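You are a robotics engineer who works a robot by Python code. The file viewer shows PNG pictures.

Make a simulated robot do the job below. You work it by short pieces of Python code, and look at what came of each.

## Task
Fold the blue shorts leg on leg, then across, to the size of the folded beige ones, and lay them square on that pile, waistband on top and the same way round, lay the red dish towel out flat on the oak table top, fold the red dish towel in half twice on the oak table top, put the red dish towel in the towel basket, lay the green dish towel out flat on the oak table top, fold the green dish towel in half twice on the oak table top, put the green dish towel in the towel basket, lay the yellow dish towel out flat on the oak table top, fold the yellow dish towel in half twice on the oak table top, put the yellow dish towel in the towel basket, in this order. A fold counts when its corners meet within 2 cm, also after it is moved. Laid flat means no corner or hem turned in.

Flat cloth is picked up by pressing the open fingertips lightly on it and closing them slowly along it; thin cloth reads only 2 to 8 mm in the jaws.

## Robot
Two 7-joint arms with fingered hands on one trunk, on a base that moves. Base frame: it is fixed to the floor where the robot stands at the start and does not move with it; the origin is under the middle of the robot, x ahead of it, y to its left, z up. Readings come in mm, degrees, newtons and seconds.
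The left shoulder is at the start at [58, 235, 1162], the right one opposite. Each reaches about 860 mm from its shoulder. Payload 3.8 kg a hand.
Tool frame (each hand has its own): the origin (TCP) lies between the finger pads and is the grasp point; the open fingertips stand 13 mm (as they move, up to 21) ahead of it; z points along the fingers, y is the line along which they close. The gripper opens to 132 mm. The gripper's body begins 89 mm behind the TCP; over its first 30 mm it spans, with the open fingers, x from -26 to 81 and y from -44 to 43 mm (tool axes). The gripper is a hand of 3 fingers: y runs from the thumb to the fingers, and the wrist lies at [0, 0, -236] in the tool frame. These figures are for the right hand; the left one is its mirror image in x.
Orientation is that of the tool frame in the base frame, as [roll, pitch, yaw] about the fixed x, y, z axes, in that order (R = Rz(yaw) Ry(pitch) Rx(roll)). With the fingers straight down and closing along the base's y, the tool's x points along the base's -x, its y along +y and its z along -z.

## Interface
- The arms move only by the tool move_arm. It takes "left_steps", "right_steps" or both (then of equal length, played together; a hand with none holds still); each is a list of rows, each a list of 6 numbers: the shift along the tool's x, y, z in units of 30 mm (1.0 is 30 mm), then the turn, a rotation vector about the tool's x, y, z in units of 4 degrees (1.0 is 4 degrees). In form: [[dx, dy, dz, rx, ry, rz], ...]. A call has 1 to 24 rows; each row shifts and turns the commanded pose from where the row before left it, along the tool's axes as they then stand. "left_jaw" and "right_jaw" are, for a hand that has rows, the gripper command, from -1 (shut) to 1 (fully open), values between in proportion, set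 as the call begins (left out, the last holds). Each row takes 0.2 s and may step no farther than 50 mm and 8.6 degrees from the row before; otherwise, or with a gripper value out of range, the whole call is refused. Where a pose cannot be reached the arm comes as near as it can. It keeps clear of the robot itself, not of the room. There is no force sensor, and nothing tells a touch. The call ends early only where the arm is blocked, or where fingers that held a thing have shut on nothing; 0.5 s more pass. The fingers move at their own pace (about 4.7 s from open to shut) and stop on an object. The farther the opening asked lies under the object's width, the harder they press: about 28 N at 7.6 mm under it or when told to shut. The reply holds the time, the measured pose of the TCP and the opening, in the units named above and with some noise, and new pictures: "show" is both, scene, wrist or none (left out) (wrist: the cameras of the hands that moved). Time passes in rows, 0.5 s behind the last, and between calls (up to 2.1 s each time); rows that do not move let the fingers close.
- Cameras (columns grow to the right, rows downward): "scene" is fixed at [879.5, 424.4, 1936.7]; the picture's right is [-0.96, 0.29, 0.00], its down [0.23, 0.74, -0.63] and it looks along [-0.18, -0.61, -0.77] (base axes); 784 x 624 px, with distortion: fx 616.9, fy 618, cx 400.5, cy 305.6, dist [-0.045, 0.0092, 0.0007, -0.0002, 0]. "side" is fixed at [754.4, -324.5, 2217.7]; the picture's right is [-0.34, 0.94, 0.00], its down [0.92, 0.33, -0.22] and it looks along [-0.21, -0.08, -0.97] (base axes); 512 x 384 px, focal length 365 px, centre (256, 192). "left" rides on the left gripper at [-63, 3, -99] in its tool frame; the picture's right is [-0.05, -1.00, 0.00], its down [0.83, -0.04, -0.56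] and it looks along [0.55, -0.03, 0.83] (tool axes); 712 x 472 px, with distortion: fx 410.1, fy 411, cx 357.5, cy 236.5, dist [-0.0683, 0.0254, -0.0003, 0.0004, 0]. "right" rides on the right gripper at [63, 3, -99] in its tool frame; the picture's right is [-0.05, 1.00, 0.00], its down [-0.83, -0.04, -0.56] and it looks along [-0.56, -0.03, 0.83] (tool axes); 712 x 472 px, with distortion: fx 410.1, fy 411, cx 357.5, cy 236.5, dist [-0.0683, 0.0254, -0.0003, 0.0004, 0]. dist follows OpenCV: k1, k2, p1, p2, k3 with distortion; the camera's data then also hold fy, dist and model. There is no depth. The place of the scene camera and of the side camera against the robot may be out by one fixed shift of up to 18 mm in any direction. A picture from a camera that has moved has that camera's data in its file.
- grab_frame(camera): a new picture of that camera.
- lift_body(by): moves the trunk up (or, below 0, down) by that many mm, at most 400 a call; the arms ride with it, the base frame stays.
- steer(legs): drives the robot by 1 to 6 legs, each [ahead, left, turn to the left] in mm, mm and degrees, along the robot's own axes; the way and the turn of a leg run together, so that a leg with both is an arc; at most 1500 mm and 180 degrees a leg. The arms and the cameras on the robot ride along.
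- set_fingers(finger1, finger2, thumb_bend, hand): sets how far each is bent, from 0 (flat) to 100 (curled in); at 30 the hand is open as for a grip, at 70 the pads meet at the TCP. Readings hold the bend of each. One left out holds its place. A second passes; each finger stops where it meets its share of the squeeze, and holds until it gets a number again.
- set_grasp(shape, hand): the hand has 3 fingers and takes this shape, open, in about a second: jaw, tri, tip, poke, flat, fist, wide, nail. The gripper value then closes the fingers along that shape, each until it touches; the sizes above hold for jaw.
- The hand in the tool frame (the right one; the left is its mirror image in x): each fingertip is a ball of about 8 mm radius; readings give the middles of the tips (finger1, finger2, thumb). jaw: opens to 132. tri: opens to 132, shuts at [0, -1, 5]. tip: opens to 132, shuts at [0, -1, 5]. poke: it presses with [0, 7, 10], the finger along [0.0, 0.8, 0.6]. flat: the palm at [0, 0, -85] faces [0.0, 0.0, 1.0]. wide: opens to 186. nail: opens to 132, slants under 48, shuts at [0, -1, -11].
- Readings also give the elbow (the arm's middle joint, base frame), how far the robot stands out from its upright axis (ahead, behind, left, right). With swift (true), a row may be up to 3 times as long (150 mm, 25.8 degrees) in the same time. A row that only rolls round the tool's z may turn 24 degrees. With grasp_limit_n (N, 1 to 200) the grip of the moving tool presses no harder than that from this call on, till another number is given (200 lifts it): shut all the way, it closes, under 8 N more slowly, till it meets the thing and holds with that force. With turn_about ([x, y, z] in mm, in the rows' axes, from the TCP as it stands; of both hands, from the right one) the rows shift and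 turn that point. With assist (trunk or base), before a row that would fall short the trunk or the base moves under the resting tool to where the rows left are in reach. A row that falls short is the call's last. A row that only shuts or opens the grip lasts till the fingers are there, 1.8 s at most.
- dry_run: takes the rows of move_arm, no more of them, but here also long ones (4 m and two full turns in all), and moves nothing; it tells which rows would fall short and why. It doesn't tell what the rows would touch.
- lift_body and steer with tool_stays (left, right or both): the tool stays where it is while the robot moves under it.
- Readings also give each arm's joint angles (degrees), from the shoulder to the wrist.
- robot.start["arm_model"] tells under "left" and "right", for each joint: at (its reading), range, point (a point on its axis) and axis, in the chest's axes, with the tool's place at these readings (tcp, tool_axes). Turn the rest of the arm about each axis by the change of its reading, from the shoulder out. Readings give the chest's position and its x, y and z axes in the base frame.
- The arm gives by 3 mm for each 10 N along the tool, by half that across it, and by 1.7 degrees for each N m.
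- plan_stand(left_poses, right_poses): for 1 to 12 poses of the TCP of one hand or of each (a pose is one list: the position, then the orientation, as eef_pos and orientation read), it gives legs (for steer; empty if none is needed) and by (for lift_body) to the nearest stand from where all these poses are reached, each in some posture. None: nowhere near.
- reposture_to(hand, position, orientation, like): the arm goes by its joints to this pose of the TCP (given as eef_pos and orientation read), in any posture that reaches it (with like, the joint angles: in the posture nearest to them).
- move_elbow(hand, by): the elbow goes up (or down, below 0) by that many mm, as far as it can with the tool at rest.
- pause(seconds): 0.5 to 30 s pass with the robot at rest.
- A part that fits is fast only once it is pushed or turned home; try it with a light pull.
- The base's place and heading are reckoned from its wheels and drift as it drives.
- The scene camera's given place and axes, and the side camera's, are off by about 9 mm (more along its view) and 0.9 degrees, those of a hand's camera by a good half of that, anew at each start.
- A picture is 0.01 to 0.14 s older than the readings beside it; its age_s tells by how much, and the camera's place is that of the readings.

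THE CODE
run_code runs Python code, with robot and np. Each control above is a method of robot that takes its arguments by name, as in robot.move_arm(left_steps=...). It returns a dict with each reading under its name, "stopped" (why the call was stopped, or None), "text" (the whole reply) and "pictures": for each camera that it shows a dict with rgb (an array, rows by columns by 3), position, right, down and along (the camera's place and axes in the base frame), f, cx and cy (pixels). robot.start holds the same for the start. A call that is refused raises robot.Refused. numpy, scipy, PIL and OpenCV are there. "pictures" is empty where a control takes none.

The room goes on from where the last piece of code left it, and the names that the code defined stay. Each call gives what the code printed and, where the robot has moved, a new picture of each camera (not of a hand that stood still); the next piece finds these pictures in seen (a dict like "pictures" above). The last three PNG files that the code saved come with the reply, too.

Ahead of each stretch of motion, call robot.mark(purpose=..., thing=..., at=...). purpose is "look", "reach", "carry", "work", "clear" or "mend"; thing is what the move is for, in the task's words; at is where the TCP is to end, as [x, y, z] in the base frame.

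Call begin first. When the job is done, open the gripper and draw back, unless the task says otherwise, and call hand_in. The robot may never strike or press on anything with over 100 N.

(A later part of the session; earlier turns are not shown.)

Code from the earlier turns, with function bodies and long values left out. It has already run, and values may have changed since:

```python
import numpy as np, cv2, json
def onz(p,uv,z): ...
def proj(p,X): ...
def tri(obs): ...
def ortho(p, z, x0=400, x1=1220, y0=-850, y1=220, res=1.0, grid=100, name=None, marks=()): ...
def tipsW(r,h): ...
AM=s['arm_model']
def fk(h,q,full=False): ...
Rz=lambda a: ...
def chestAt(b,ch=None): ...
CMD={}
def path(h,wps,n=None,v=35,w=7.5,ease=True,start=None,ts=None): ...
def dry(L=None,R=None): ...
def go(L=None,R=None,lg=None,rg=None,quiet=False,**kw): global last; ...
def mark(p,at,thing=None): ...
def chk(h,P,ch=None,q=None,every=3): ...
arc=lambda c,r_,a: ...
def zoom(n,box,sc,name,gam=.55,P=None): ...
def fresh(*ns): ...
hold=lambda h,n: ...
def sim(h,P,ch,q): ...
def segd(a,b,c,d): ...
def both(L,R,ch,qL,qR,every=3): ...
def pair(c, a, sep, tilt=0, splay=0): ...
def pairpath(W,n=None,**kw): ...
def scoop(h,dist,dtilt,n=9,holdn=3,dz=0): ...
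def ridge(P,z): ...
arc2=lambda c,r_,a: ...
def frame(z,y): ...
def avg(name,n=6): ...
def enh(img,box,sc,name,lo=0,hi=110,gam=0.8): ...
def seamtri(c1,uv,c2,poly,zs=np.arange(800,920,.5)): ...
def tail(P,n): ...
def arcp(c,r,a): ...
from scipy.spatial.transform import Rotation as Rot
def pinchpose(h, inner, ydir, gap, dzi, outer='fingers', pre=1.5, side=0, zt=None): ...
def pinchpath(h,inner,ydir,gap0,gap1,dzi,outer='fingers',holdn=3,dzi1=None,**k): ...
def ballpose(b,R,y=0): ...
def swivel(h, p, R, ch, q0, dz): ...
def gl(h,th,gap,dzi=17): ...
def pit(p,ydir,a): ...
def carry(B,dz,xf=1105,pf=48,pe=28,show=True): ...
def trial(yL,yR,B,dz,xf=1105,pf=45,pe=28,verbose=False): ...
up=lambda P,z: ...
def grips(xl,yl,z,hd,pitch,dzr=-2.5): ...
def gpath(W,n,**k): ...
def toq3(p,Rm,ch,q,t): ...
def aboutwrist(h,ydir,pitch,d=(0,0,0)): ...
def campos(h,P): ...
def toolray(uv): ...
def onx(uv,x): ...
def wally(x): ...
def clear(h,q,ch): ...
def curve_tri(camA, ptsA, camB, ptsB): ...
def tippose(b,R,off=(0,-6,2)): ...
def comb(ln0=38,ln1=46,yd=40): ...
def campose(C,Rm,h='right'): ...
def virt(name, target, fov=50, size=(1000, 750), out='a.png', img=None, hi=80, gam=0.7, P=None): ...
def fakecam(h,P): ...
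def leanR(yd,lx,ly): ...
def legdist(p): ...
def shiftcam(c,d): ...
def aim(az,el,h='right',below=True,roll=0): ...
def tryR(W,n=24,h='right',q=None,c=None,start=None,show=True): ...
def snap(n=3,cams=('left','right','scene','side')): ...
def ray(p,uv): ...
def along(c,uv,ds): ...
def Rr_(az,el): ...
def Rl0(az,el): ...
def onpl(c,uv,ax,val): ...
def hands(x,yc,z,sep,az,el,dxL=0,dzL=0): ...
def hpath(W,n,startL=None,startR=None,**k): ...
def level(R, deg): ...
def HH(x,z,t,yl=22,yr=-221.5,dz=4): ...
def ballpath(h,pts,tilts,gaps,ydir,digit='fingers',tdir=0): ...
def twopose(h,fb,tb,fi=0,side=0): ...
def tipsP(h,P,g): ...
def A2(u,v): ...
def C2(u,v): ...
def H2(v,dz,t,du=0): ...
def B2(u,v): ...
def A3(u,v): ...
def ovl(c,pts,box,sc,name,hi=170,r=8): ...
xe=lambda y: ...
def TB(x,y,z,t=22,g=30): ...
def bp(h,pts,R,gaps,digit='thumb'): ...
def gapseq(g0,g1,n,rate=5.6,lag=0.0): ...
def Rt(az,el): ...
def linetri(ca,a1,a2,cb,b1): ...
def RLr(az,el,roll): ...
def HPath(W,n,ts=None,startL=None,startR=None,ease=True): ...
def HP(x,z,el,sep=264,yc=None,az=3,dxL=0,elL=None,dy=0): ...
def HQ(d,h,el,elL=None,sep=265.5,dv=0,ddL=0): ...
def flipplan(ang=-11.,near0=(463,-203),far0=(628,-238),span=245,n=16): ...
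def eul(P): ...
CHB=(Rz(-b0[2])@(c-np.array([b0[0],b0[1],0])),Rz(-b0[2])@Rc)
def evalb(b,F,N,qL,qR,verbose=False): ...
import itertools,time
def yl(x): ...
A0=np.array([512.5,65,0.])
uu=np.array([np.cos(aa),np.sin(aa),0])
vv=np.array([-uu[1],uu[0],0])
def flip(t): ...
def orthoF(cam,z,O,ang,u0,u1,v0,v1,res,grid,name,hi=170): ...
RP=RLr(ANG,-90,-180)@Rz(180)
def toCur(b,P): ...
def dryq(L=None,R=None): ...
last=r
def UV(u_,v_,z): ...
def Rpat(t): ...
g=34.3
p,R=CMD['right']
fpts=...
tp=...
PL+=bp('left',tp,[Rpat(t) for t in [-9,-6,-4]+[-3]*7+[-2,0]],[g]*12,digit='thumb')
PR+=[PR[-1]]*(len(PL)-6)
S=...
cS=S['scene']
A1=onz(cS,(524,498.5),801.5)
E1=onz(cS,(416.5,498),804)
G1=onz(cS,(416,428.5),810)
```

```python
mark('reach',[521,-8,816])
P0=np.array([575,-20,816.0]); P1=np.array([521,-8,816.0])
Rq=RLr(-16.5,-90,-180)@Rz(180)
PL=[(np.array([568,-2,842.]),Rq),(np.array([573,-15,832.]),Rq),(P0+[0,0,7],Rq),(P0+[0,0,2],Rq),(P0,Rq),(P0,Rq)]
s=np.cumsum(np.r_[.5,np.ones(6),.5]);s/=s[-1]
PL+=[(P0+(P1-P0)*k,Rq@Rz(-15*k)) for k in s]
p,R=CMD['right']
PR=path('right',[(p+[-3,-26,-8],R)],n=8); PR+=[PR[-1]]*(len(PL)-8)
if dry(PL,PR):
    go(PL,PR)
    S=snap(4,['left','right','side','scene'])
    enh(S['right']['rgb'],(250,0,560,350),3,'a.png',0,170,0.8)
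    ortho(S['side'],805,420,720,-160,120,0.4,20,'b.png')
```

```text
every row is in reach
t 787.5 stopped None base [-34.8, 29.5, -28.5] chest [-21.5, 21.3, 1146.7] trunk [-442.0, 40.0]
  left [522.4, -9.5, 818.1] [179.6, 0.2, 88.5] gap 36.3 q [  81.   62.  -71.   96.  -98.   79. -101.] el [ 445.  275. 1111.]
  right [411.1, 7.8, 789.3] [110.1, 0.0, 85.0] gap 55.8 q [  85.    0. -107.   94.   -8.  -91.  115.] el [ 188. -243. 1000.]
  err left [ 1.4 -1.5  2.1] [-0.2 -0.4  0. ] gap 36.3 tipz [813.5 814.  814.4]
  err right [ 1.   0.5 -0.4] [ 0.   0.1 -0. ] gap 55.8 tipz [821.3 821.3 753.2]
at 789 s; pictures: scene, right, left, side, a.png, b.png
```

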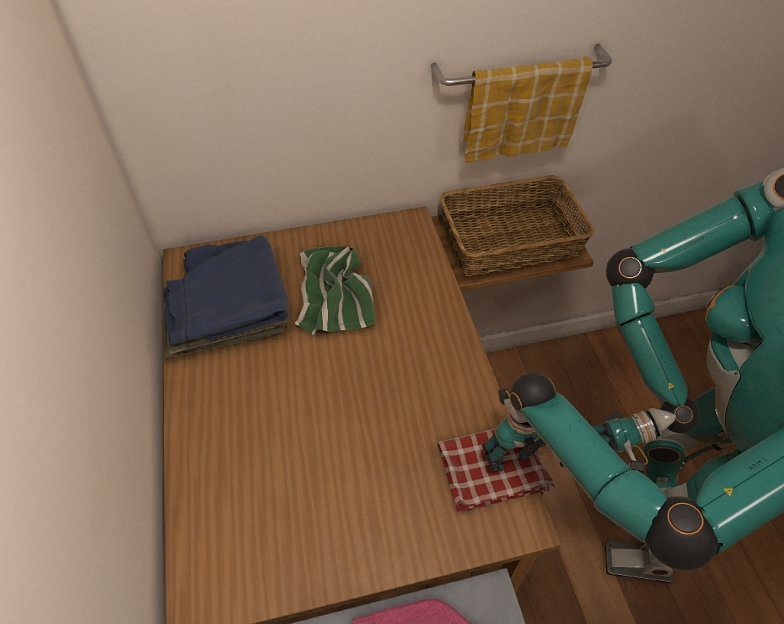

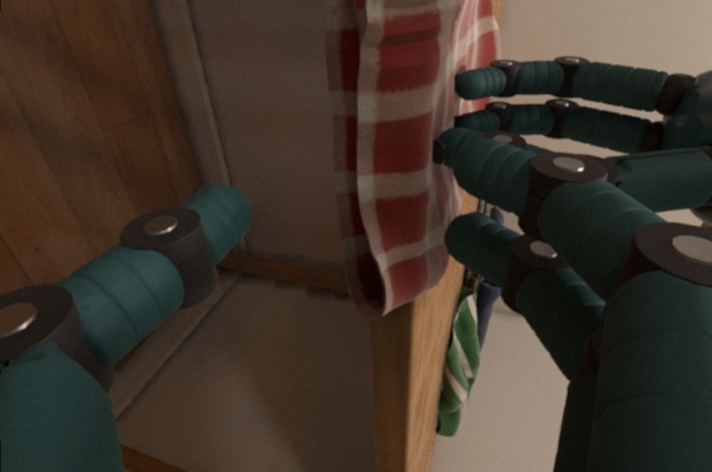

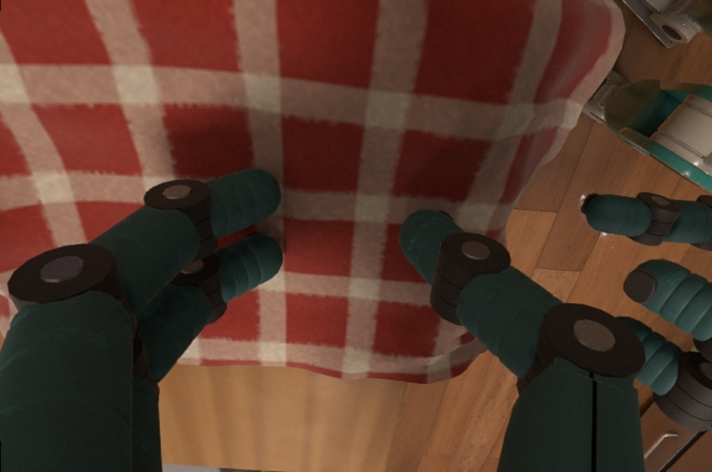

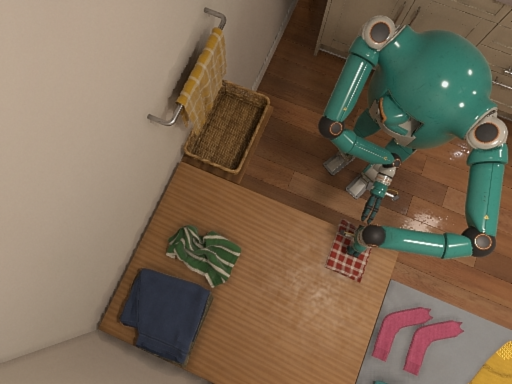

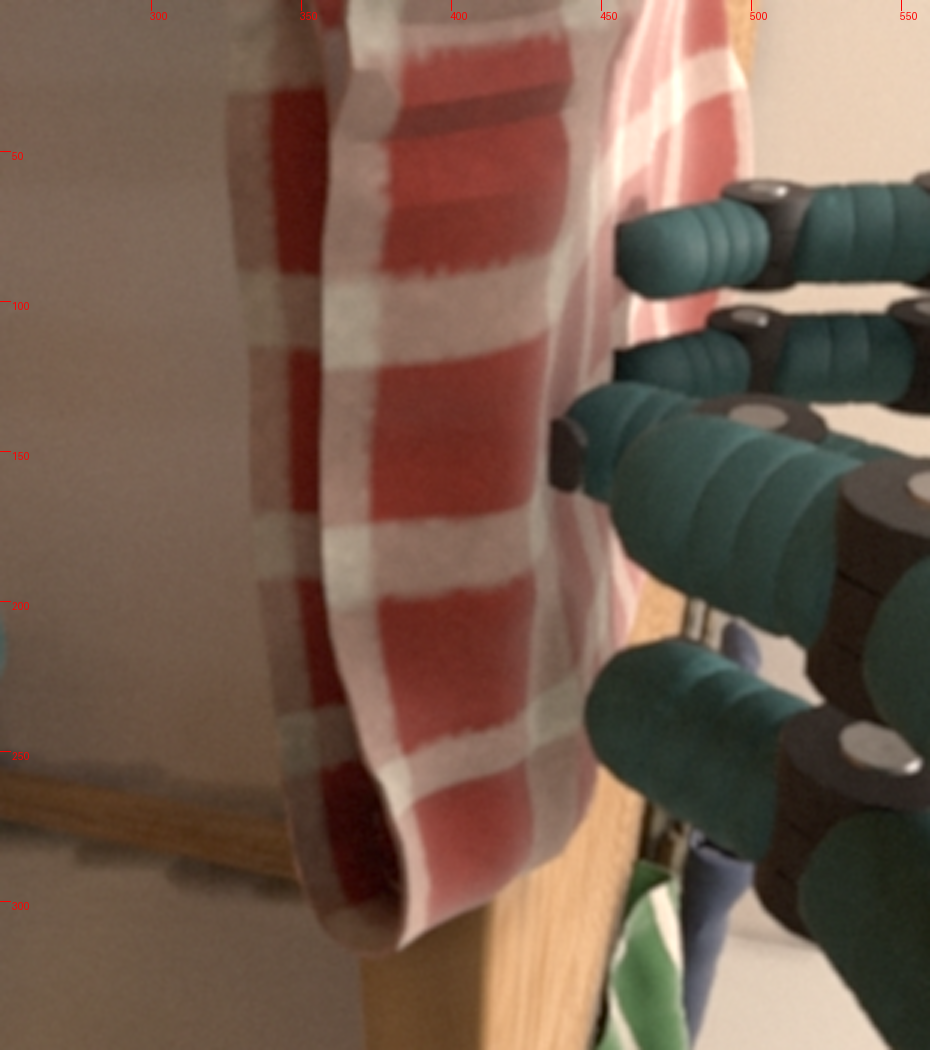

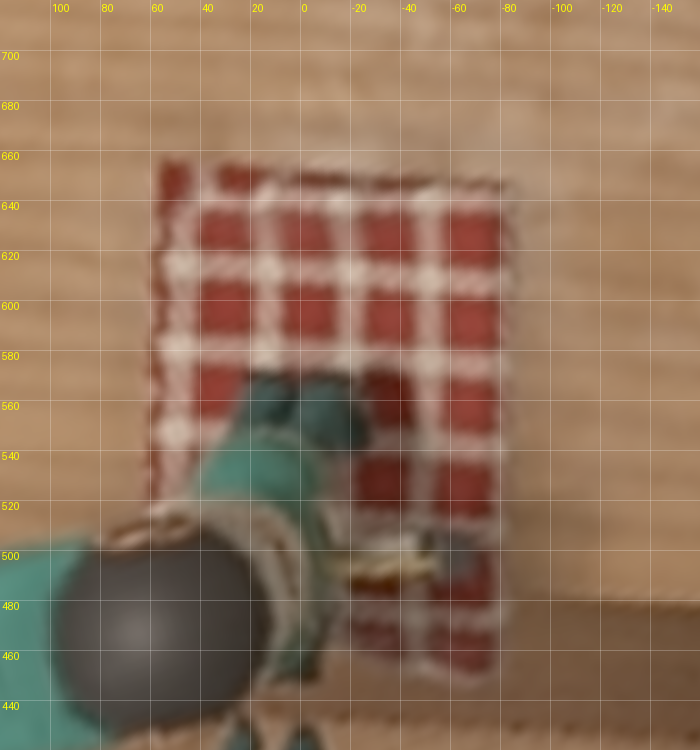

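```python
def ydist(o):
    # clearance of upper arm/forearm/hand axis to the yellow towel's front face (y=-690, x 100..372, z>980)
    m=1e9
    for a_,b_,r_ in((o[2],o[3],48),(o[3],o[4],45)):
        for t in np.linspace(0,1,9):
            p_=a_+(b_-a_)*t; q_=np.array([np.clip(p_[0],95,377),min(p_[1],-690),np.clip(p_[2],975,1205)])
            m=min(m,np.linalg.norm(p_-q_)-r_)
    return m
BY=-615
BK=[((400,-400,1045),Rt(-5,-45)),((378,BY,1045),Rt(-4,-48)),((372,BY,920),Rt(-2,-55)),((300,BY,845),Rt(-2,-57)),((225,BY,772),Rt(-2,-58)),((170,BY,772),Rt(-2,-85))]
def evalK(b,verbose=False):
    ch=chestAt(b,CHB); q=np.array([80,20,-80,110,20,-95,95.])
    p0,R0,_,_=fk('right',q,True); st=(ch[0]+ch[1]@p0,ch[1]@R0)
    P=path('right',BK,start=st,ease=False); n0=len(path('right',BK[:1],start=st,ease=False))
    o=sim('right',P,ch,q)[n0-1:]
    rg=np.array(AM['right']['range'])
    err=max(x[0] for x in o); mar=min(np.min(np.minimum(x[1]-rg[:,0],rg[:,1]-x[1])) for x in o)
    cl=np.min([clear('right',x[1],ch) for x in o],0); yd=min(ydist(x) for x in o)
    ax0=ch[0]+ch[1]@np.array([0,0,-330]); ax1=ch[0]+ch[1]@np.array([0,0,60])
    tors=min(min(segd(x[2],x[3],ax0,ax1),segd(x[3],x[4],ax0,ax1)) for x in o)
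    if verbose:
        for x in o[::3]: print(x[4].round(),x[1].round(),x[2].round())
    return round(err),round(mar),cl.tolist(),round(yd),round(tors)
out=[]
for b in itertools.product([-35,40,120,200,280],[30,-50,-130,-200],[-30,-45,-60,-75,-90]):
    e=evalK(b)
    if e[0]<2 and e[3]>10: out.append((b,e))
for o in sorted(out,key=lambda o:-min(o[1][1],o[1][3]))[:30]: print(o)
```

```text
((-35, 30, -30), (0, 33, [39, 174, 105], 28, 485))
((-35, 30, -45), (0, 42, [39, 207, 104], 28, 466))
((-35, -50, -45), (0, 36, [39, 125, 104], 28, 393))
((-35, -50, -60), (0, 39, [39, 175, 104], 28, 383))
((-35, -130, -60), (0, 37, [39, 95, 104], 28, 330))
((40, 30, -45), (0, 28, [39, 200, 105], 28, 424))
((40, 30, -60), (0, 41, [39, 247, 104], 28, 415))
((40, -50, -60), (0, 35, [39, 166, 105], 28, 358))
((40, -50, -75), (0, 34, [39, 225, 104], 28, 350))
((40, -130, -60), (0, 28, [32, 87, 104], 28, 286))
((40, -130, -75), (0, 34, [39, 145, 105], 28, 285))
((120, 30, -60), (0, 29, [39, 239, 105], 28, 401))
((120, -50, -75), (0, 32, [39, 211, 105], 28, 329))
((120, -130, -90), (0, 32, [39, 195, 105], 28, 255))
((200, 30, -75), (0, 32, [39, 291, 105], 28, 395))
((200, -50, -90), (0, 31, [39, 269, 105], 28, 312))
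((280, 30, -90), (0, 31, [39, 353, 104], 28, 393))
((40, -200, -75), (0, 27, [32, 81, 104], 28, 244))
((120, 30, -75), (0, 27, [39, 291, 104], 28, 400))
((-35, -50, -30), (0, 24, [32, 94, 104], 28, 414))
((120, -50, -90), (0, 24, [39, 274, 104], 28, 322))
((120, -200, -90), (0, 24, [39, 129, 104], 28, 195))
((-35, -130, -75), (0, 23, [39, 161, 104], 28, 310))
((120, -130, -75), (0, 23, [39, 133, 104], 28, 254))
((280, 30, -75), (0, 22, [39, 299, 104], 28, 398))
((40, -50, -45), (0, 20, [39, 120, 104], 28, 356))
((280, -50, -90), (0, 20, [39, 275, 104], 28, 313))
((120, -50, -60), (0, 19, [39, 159, 104], 28, 328))
((200, -130, -90), (0, 19, [39, 191, 104], 28, 232))
((40, 30, -30), (0, 18, [39, 176, 104], 28, 452))
at 789 s; pictures: none, as the robot has not moved
```

```python
c=S['right']; print(c['position'])
for uv in [(412,330),(410,440),(370,330),(378,440)]:
    X=onpl(c,uv,0,480.0); X=onpl(c,uv,0,xe(X[1])); print(uv,X.round(1))
for nm,uv in [('bot hem',(333,140)),('top hem',(357,140)),('bot s2',(332,103)),('top s8',(357,108)),('top s7',(358,188))]:
    print(nm,[onpl(c,uv,0,x).round(0).tolist() for x in (455,465,475)])
print(tri([(c,(358,188)),(S['left'],(513,205))]))
print(tri([(c,(383,314)),(S['side'],(343.3,218.5))]))
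enh(S['left']['rgb'],(440,0,712,400),2.5,'a.png',0,170,0.8)
enh(S['scene']['rgb'],(490,440,570,515),12,'b.png',0,170,0.8)
```

```text
[328.4  74.2 828.4]
(412, 330) [ 478.2 -118.3  791.6]
(410, 440) [ 470.9 -241.3  793.9]
(370, 330) [ 477.7 -127.4  765.3]
(378, 440) [ 469.9 -257.   767.8]
bot hem [[455.0, 9.0, 766.0], [465.0, 4.0, 761.0], [475.0, -1.0, 757.0]]
top hem [[455.0, 10.0, 776.0], [465.0, 5.0, 772.0], [475.0, 0.0, 768.0]]
bot s2 [[455.0, 23.0, 768.0], [465.0, 19.0, 763.0], [475.0, 15.0, 758.0]]
top s8 [[455.0, 22.0, 777.0], [465.0, 18.0, 773.0], [475.0, 14.0, 769.0]]
top s7 [[455.0, -10.0, 775.0], [465.0, -17.0, 770.0], [475.0, -24.0, 766.0]]
(array([452.8,  -4.5, 777.1]), [3.541732054743628, 3.5417320547436244])
(array([442.9, -67.8, 786.8]), [0.7045028702743942, 0.7045028702743998])
at 789 s; pictures: a.png, b.png
```

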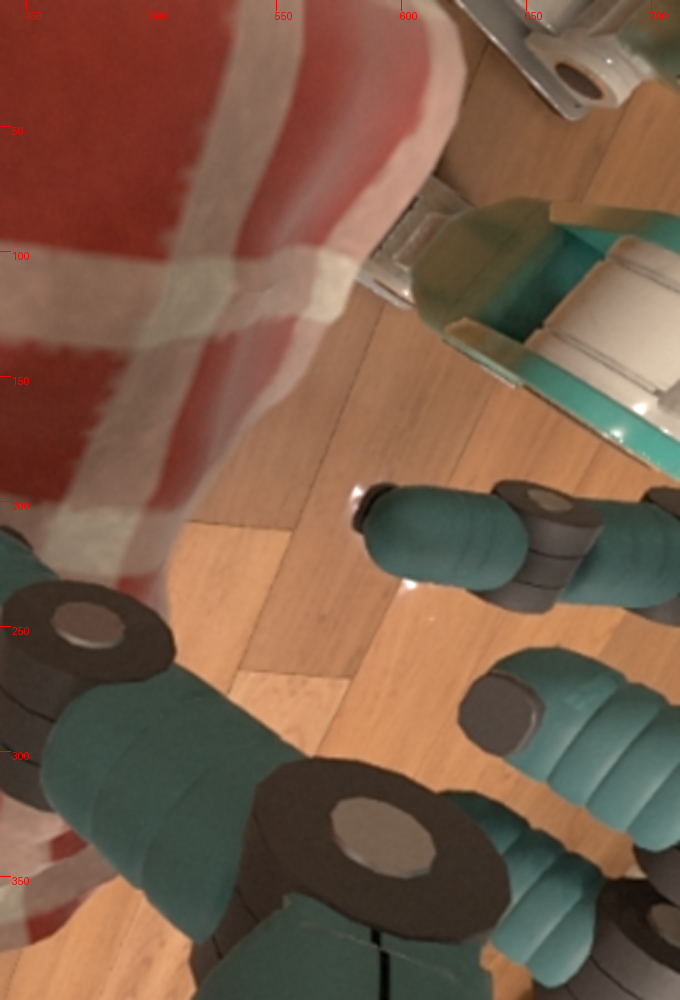

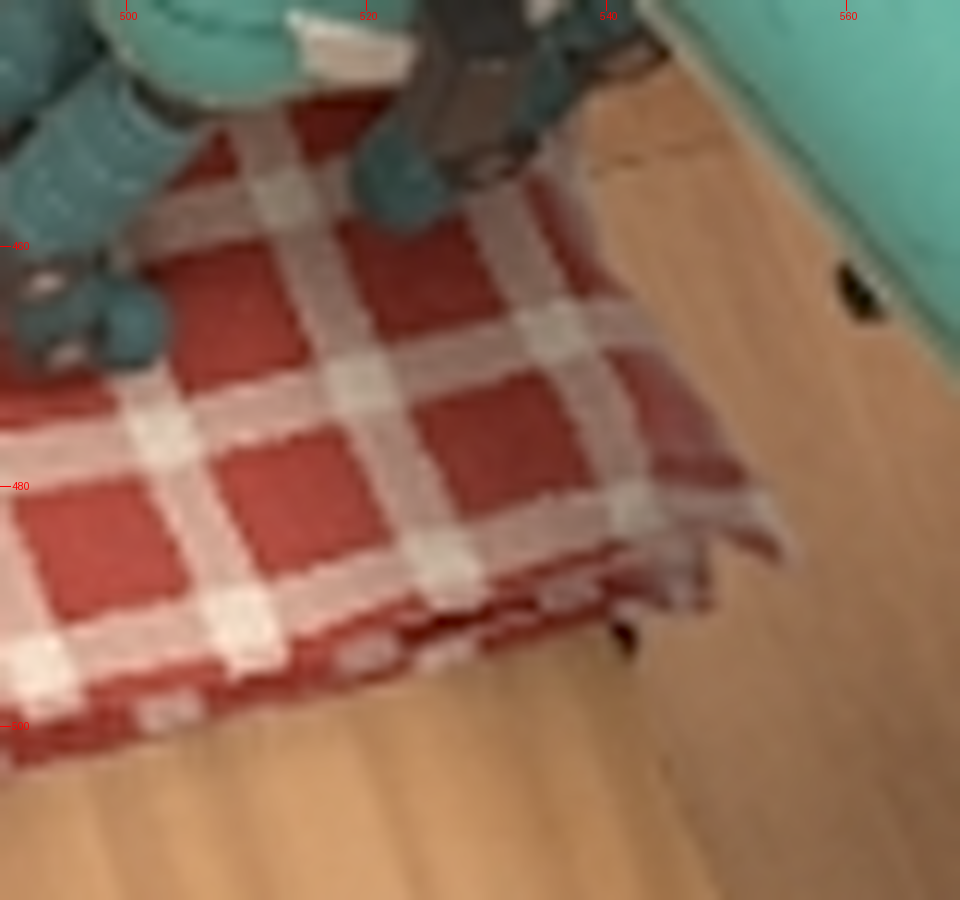

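```python
pl,Rl=CMD['left']
PL=path('left',[(pl+[3,3,18],Rl),(pl+[30,60,80],Rl@Rz(-15)),(np.array([555,130,935.]),Rl@Rz(-45))],n=9,ts=[2,5,8])
pts=[(404,6,752),(408,5,749),(418,4,746),(434,3,743),(452,1,742),(467,0,743),(474,-0.5,750),(474.5,-0.5,761),(474.5,-0.5,772),(474.5,-0.5,782),(474.5,-0.5,788),(474.5,-0.5,790)]
gg=gapseq(56,64,len(pts),lag=0.3)
RN=Rt(-3,-20)
PR=bp('right',pts,RN,gg); PL+=[PL[-1]]*(len(PR)-len(PL))
mark('reach',list(PR[-1][0].round()))
if dry(PL,PR):
    go(PL,PR,rg=64)
    S=snap(4,['left','right','side','scene'])
    enh(S['right']['rgb'],(80,0,520,400),2.4,'a.png',0,170,0.8)
    enh(S['scene']['rgb'],(480,420,600,515),9,'b.png',0,170,0.8)
    T=tipsW(last,'right')[2]; print(T,proj(S['right'],T))
```

```text
every row is in reach
Traceback (most recent call last):
  File "code441", line 9, in <module>
    go(PL,PR,rg=64)
    ~~^^^^^^^^^^^^^
  File "code17", line 30, in go
    r=robot.move_arm(**kw)
Refused: row 7 steps farther than a row can; nothing moved
at 789 s; pictures: scene, side
```

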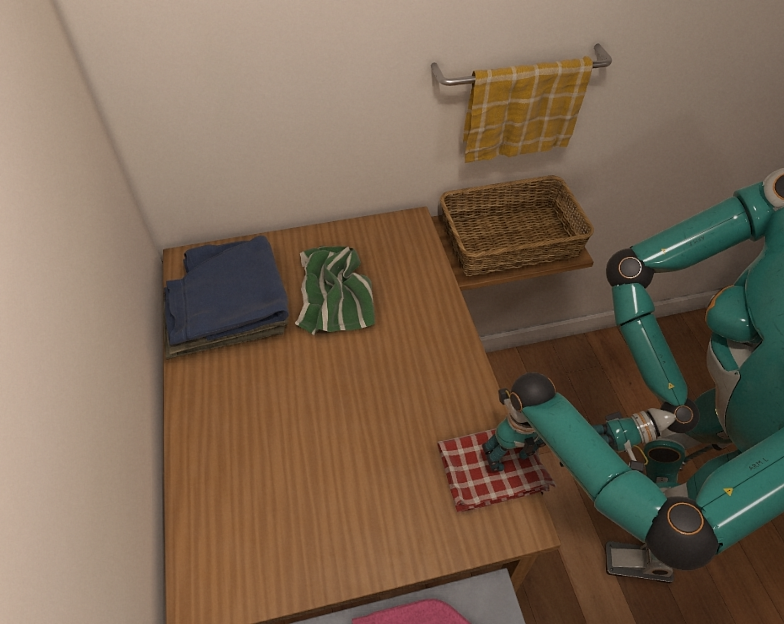

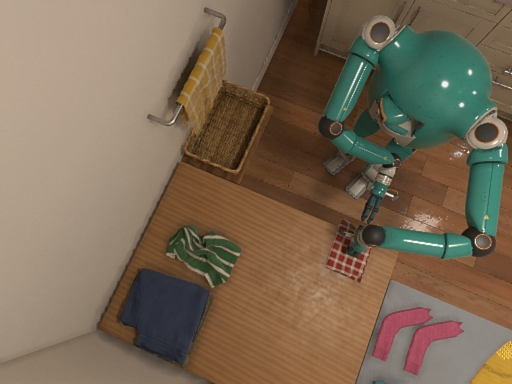

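```python
PL=path('left',[(pl+[3,3,18],Rl),(pl+[30,60,80],Rl@Rz(-15)),(np.array([555,130,935.]),Rl@Rz(-45))],n=12,ts=[2,5,11])
go(PL,PR,rg=64)
S=snap(4,['left','right','side','scene'])
enh(S['right']['rgb'],(80,0,520,400),2.4,'a.png',0,170,0.8)
enh(S['scene']['rgb'],(480,420,600,515),9,'b.png',0,170,0.8)
T=tipsW(last,'right')[2]; print(T,proj(S['right'],T))
```

```text
t 791.6 stopped None base [-34.8, 29.5, -28.5] chest [-21.0, 21.1, 1146.5] trunk [-442.0, 40.0]
  left [555.7, 130.0, 934.8] [-179.9, 0.1, 133.2] gap 36.7 q [ 82.  87. -63. 103. -84.  86. -73.] el [ 400.  385. 1189.]
  right [484.8, -0.4, 829.1] [110.1, -0.2, 86.8] gap 63.6 q [  92.    3. -102.   89.   -2.  -79.  112.] el [ 205. -251. 1041.]
  err left [ 0.7  0.  -0.2] [-0.1  0.  -0.3] gap 36.7 tipz [929.8 930.5 931.3]
  err right [ 0.9  0.6 -0.3] [ 0.2  0.1 -0.2] gap 63.6 tipz [864.6 864.6 790. ]
[473.7   0.7 790. ] [206.8 217.6]
at 792 s; pictures: scene, right, left, side, a.png, b.png
```

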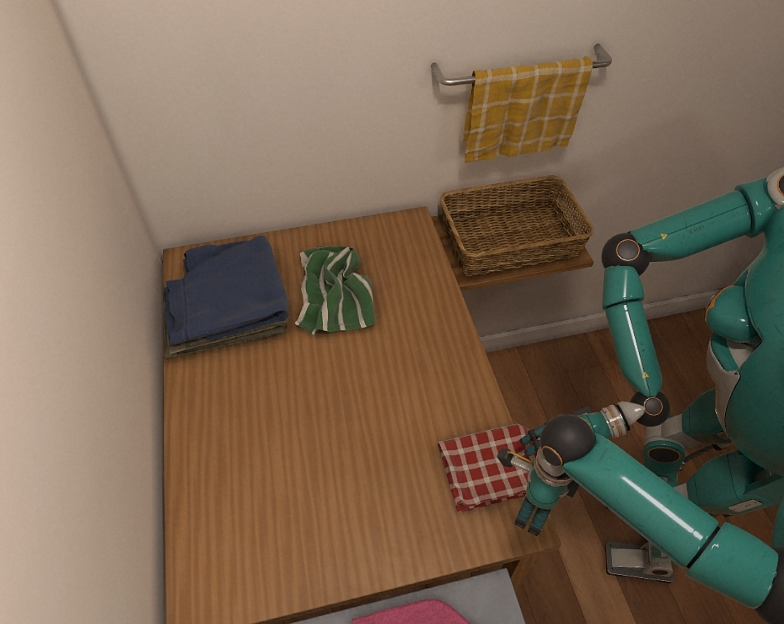

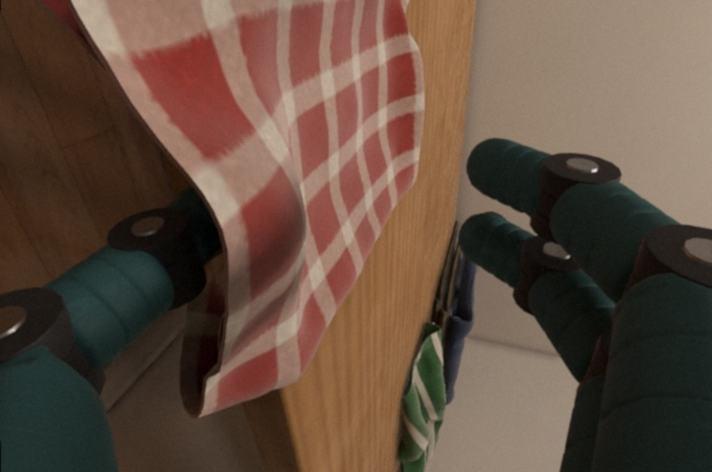

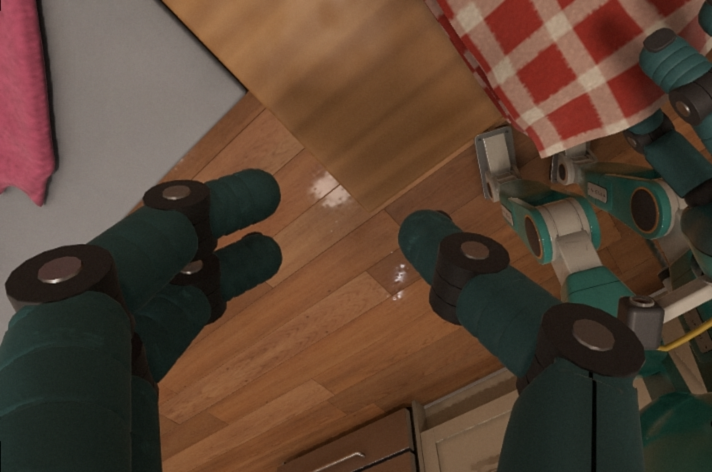

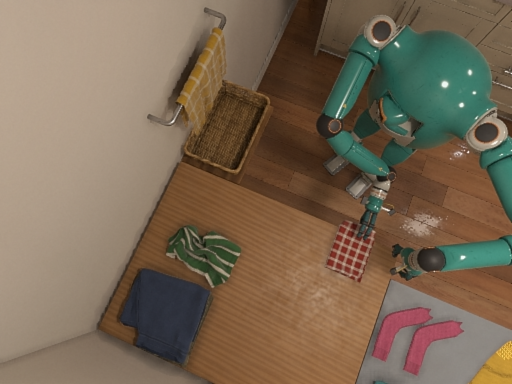

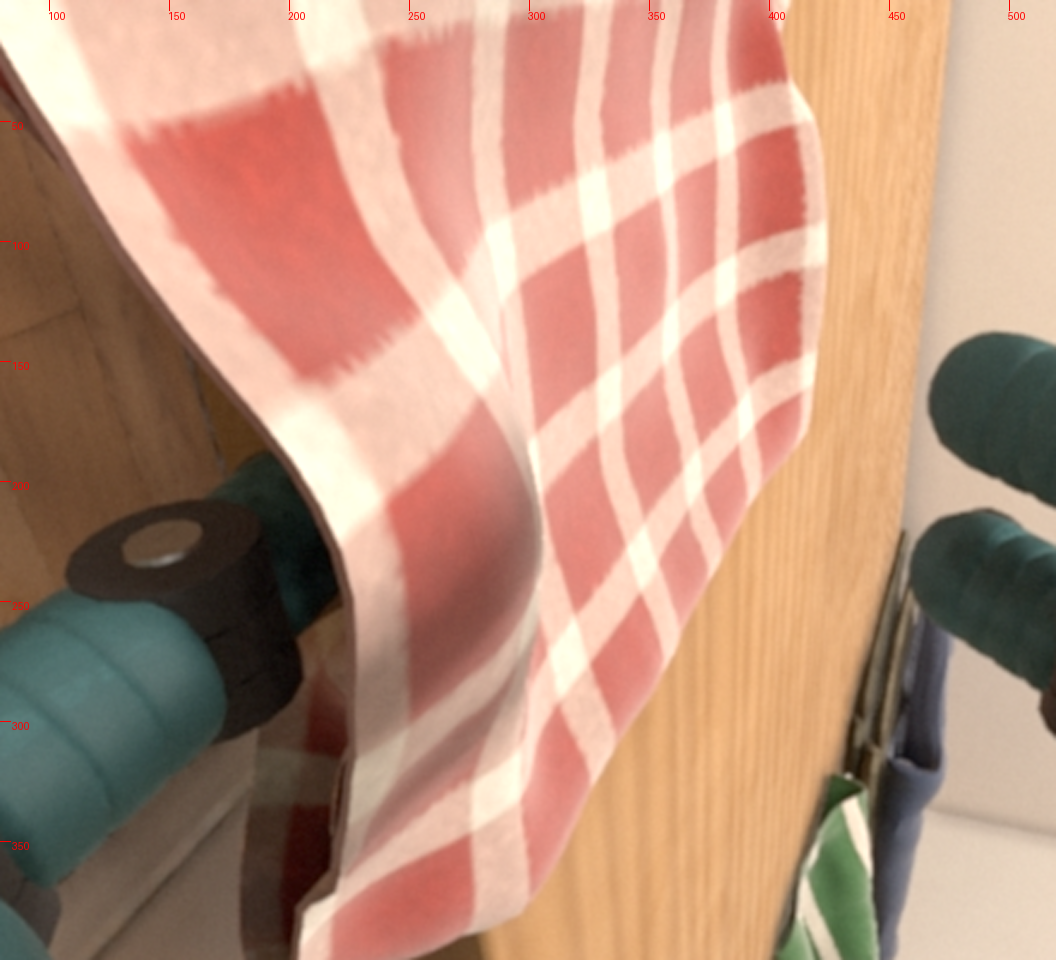

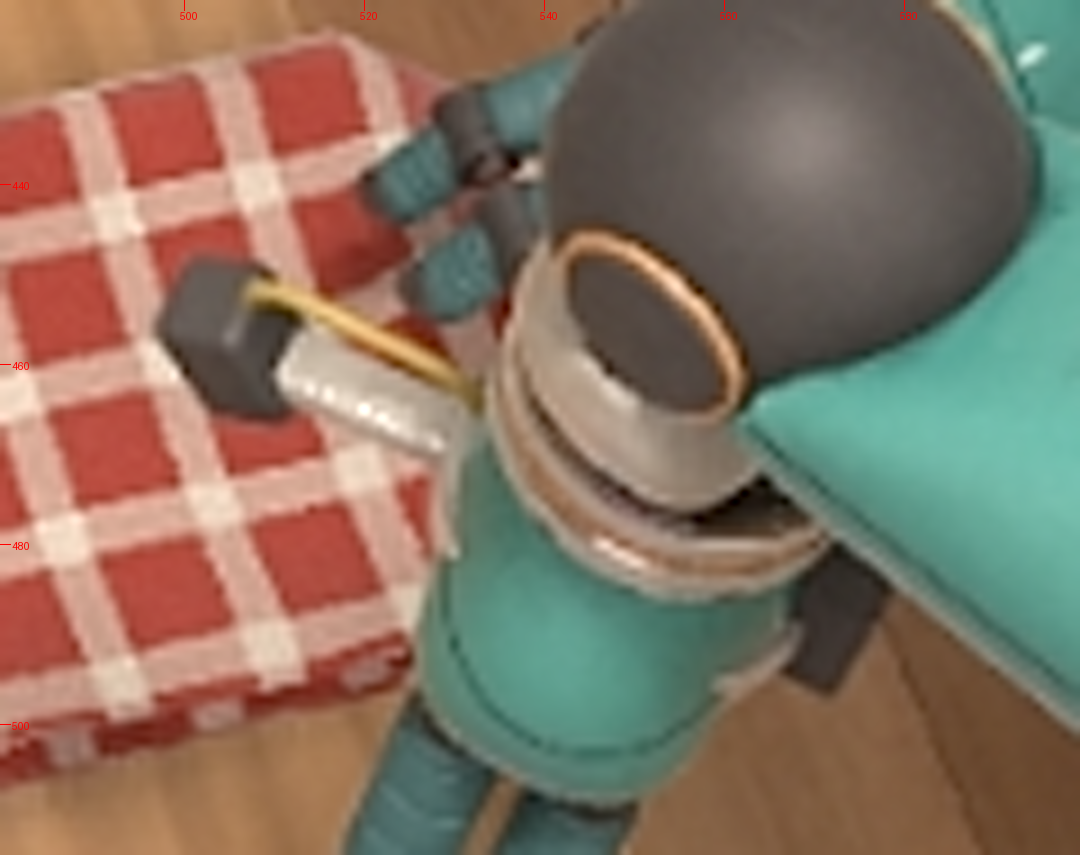

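```python
n=14
gg=gapseq(64,-8,n,lag=0.3)
pts=[np.array([474.5,-0.5,790])+np.array([-2,0,7])*min(1,max(0,(i-4)/7)) for i in range(n)]
PR=bp('right',pts,RN,gg)
go(None,PR,rg=0)
print(last['right_fingertips'])
S=snap(2,['right','left'])
enh(S['right']['rgb'],(80,0,520,430),2.2,'a.png',0,170,0.8)
enh(S['left']['rgb'],(420,0,712,220),3,'b.png',0,170,0.8)
```

```text
t 794.9 stopped None base [-34.8, 29.5, -28.5] chest [-20.9, 21.0, 1146.0] trunk [-442.0, 40.0]
  left [555.6, 129.5, 934.4] [180.0, 0.1, 133.1] gap 36.7 q [ 82.  87. -63. 103. -84.  86. -73.] el [ 400.  385. 1188.]
  right [470.4, 0.7, 802.9] [110.0, -0.1, 86.9] gap 0.0 q [  90.    2. -105.   88.   -5.  -80.  114.] el [ 200. -247. 1024.]
  err right [0.7 1.1 0.3] [ 0.1 -0.  -0.1] gap 0.0 tipz [806.7 806.  790.4]
[[12.4, 6.0, 5.4], [-11.6, 5.4, 5.8], [0.4, -11.4, 5.1]]
at 795 s; pictures: scene, right, side, a.png, b.png
```

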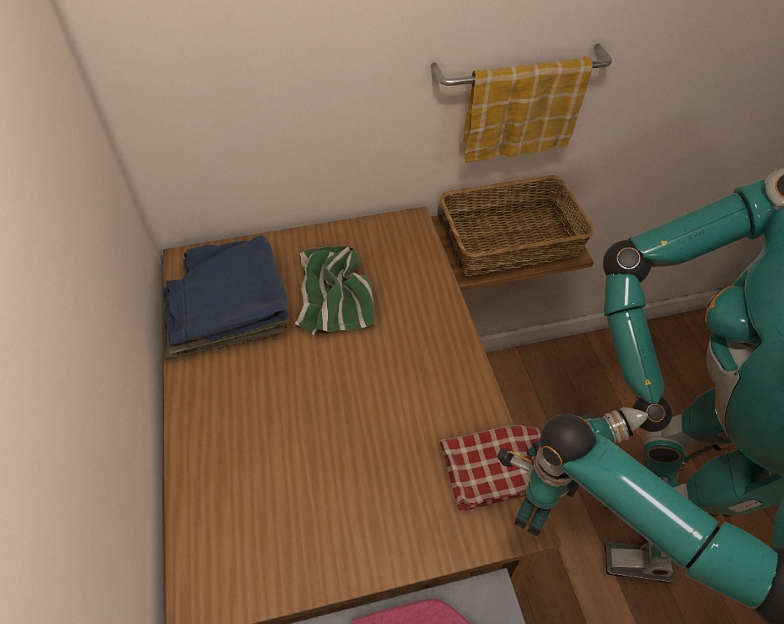

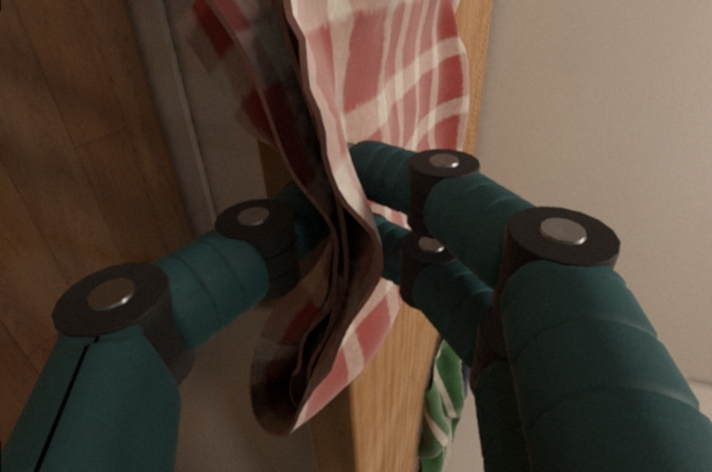

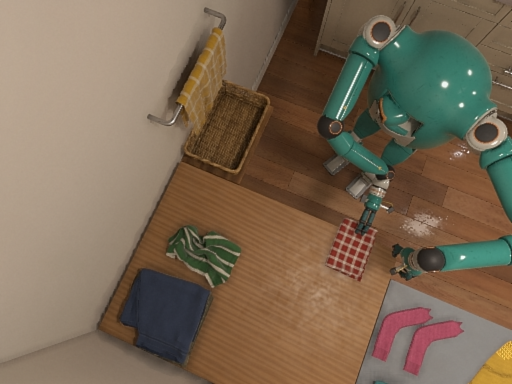

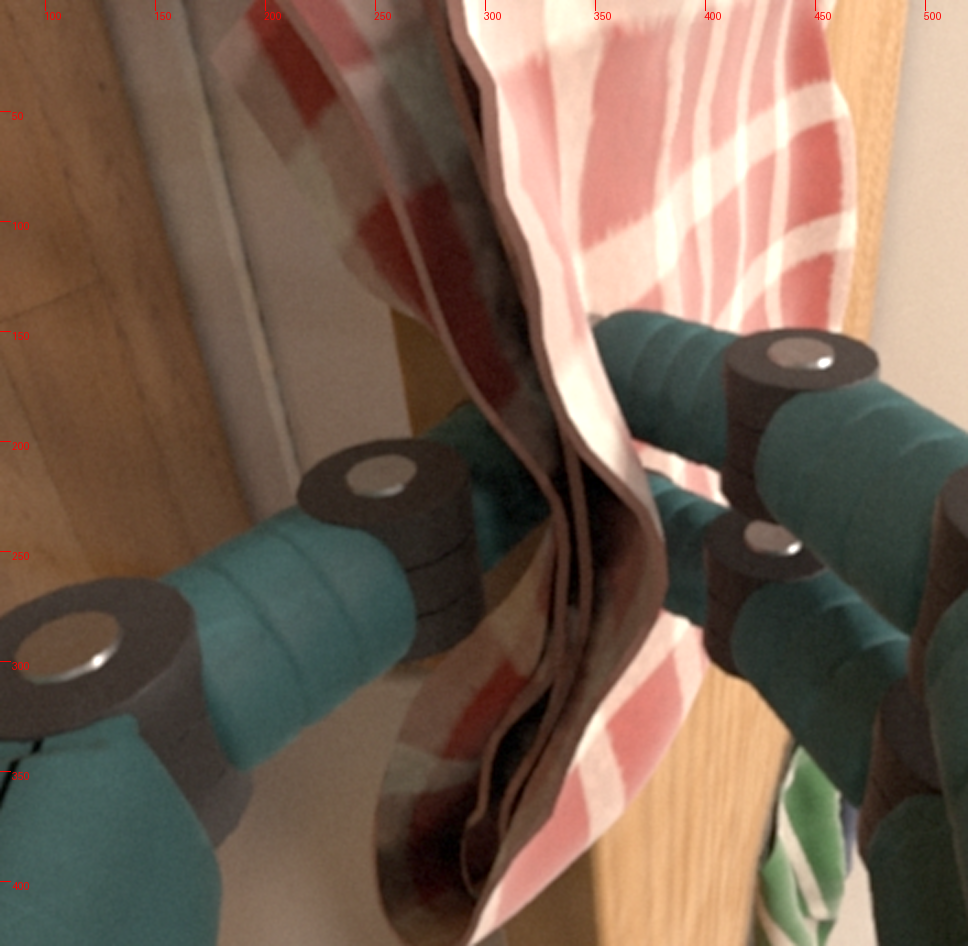

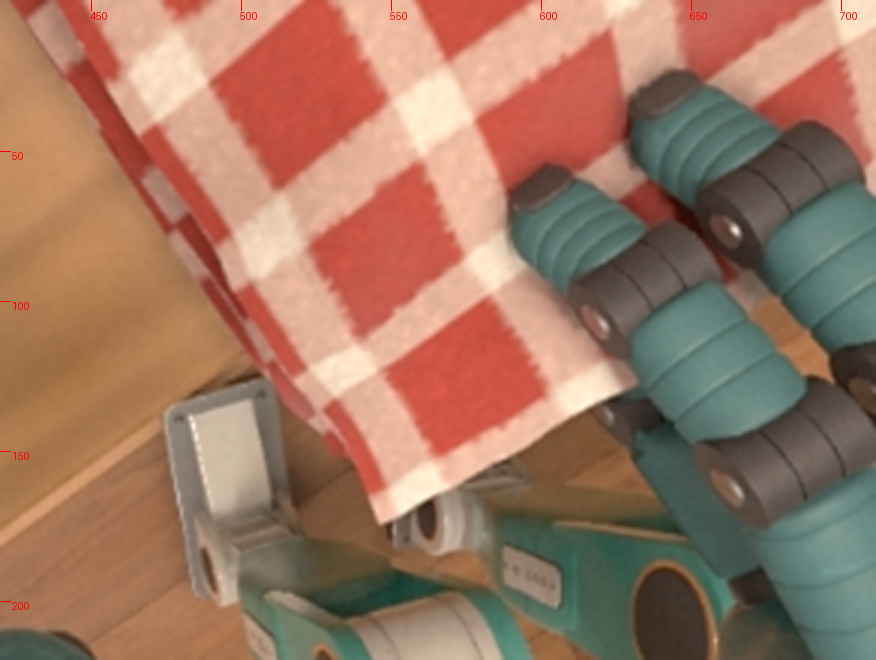

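```python
mark('carry',[225,BY,772])
W=[((490,0,860),Rt(-3,-32)),((535,-12,945),Rt(-3,-46)),((540,-90,1008),Rt(-3,-52)),((470,-300,1035),Rt(-3,-52))]
PR=path('right',W,n=20)
if dry(None,PR):
    go(None,PR)
    print(last['right_fingertips'])
    S=snap(3,['right','side','scene'])
    enh(S['scene']['rgb'],(420,230,560,370),6,'a.png',0,170,0.8)
    enh(S['side']['rgb'],(230,160,330,240),9,'b.png',0,230,0.8)
```

```text
every row is in reach
t 799.4 stopped None base [-34.8, 29.5, -28.5] chest [-20.7, 21.0, 1146.0] trunk [-442.0, 40.0]
  left [555.7, 129.6, 934.3] [180.0, 0.1, 133.1] gap 36.7 q [ 82.  87. -63. 103. -84.  86. -73.] el [ 400.  385. 1188.]
  right [470.5, -299.3, 1034.6] [142.1, 0.1, 87.0] gap 0.0 q [103.  55. -68. 103.  69. -68.  51.] el [  89. -472. 1195.]
  err right [ 0.5  0.7 -0.4] [-0.1  0.1 -0. ] gap 0.0 tipz [1034.6 1033.4 1023.3]
[[12.1, 6.3, 4.9], [-11.6, 5.4, 5.8], [-0.5, -11.0, 5.7]]
at 801 s; pictures: scene, right, side, a.png, b.png
```

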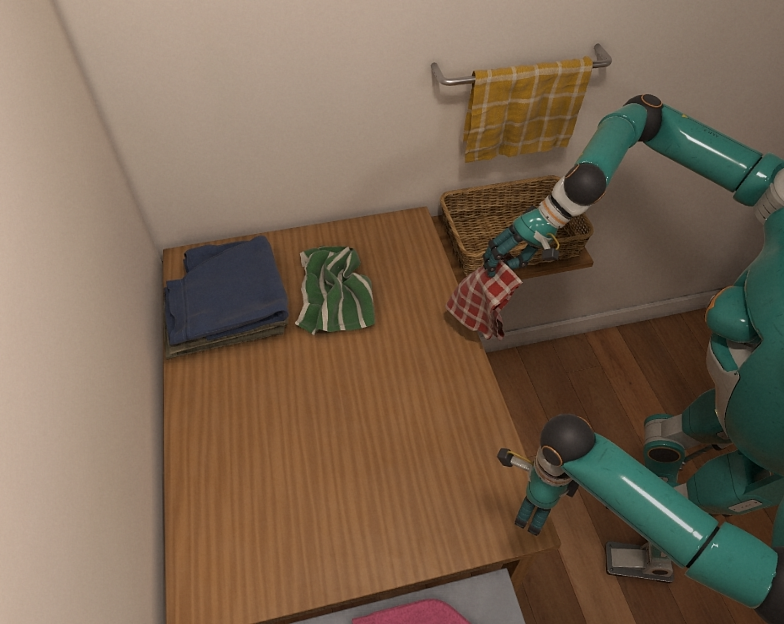

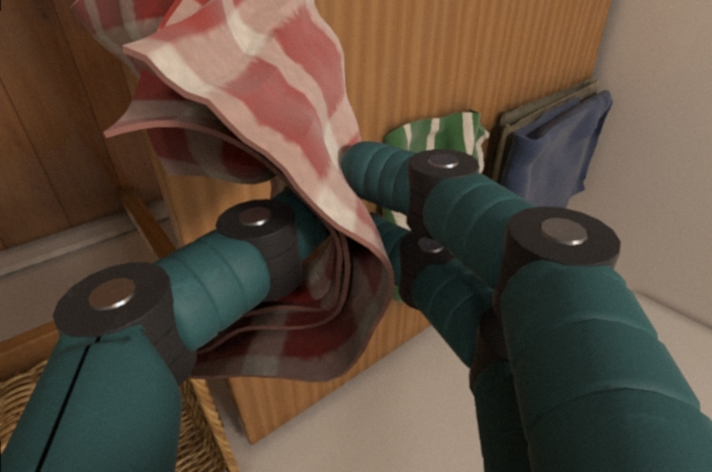

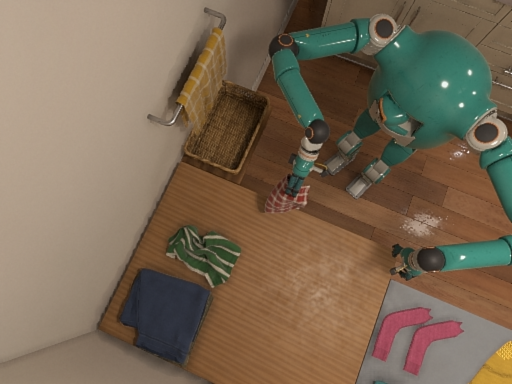

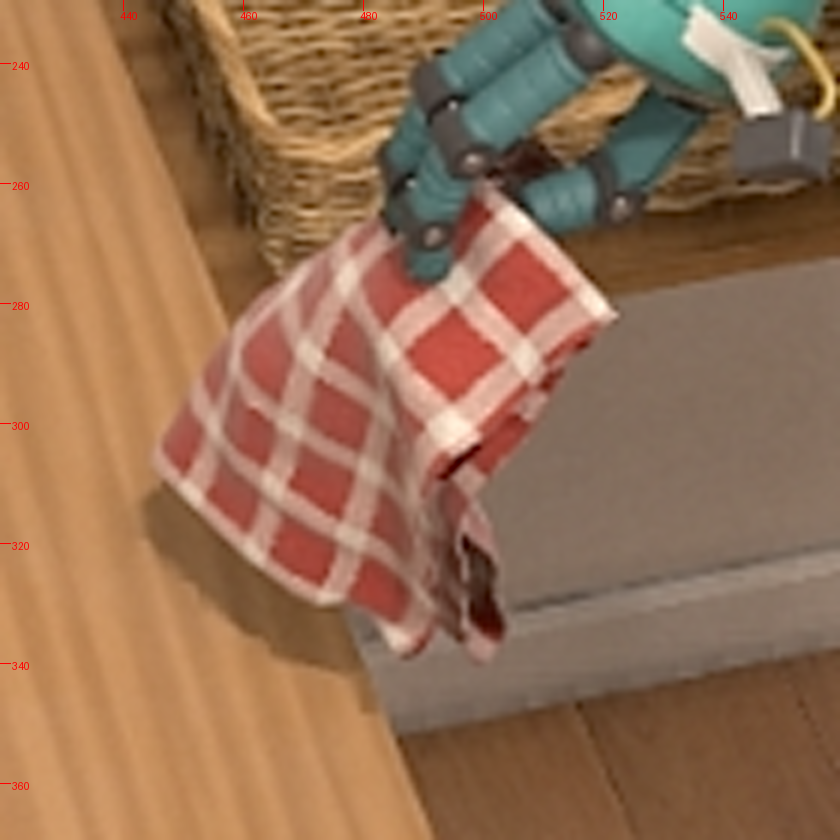

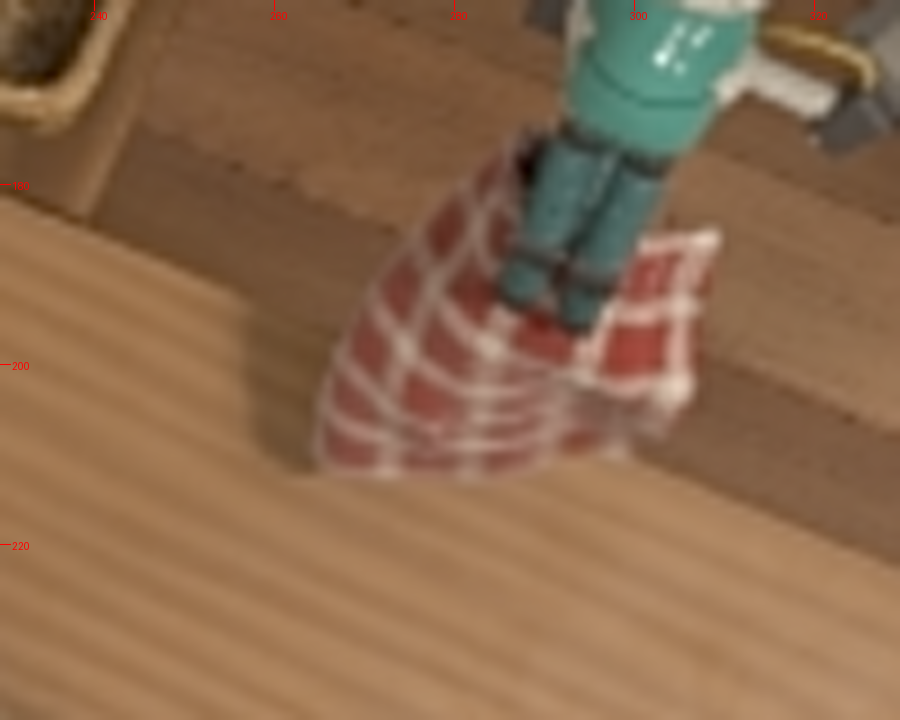

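```python
cS,cD=S['scene'],S['side']
for nm,a_,b_ in [('spine tail',(445.5,306),(265,211.5)),('top tail F',(487,338),(290,210.5)),('bot tail E',(500,339),(299,210)),('C',(522,282),(309,186)),('mid tail',(474,330),(282,212.5))]:
    print(nm,tri([(cS,a_),(cD,b_)]))
def bk(z,sh):
    return [np.array([251,-627,z])+Rz(-2)@np.array([sx*(165.5-sh),sy*(110.5-sh),0]) for sx,sy in((1,1),(1,-1),(-1,-1),(-1,1))]
ovl(cS,bk(845,0)+bk(745,12),(420,160,610,300),5,'a.png',r=3)
ovl(cD,bk(845,0)+bk(745,12),(170,70,280,185),8,'b.png',hi=230,r=3)
```

```text
spine tail (array([ 535.4, -364. ,  867.9]), [0.15219767516735316, 0.15219767516749452])
top tail F (array([ 483.2, -273.8,  844.7]), [12.526624519951222, 12.526624519951088])
bot tail E (array([ 473.5, -243.1,  877.4]), [15.525152076354152, 15.52515207635408])
C (array([ 433.3, -250.4, 1039.8]), [1.4870795599895212, 1.4870795599894429])
mid tail (array([ 502.3, -300.2,  847. ]), [11.46187430127779, 11.461874301277764])
at 801 s; pictures: a.png, b.png
```

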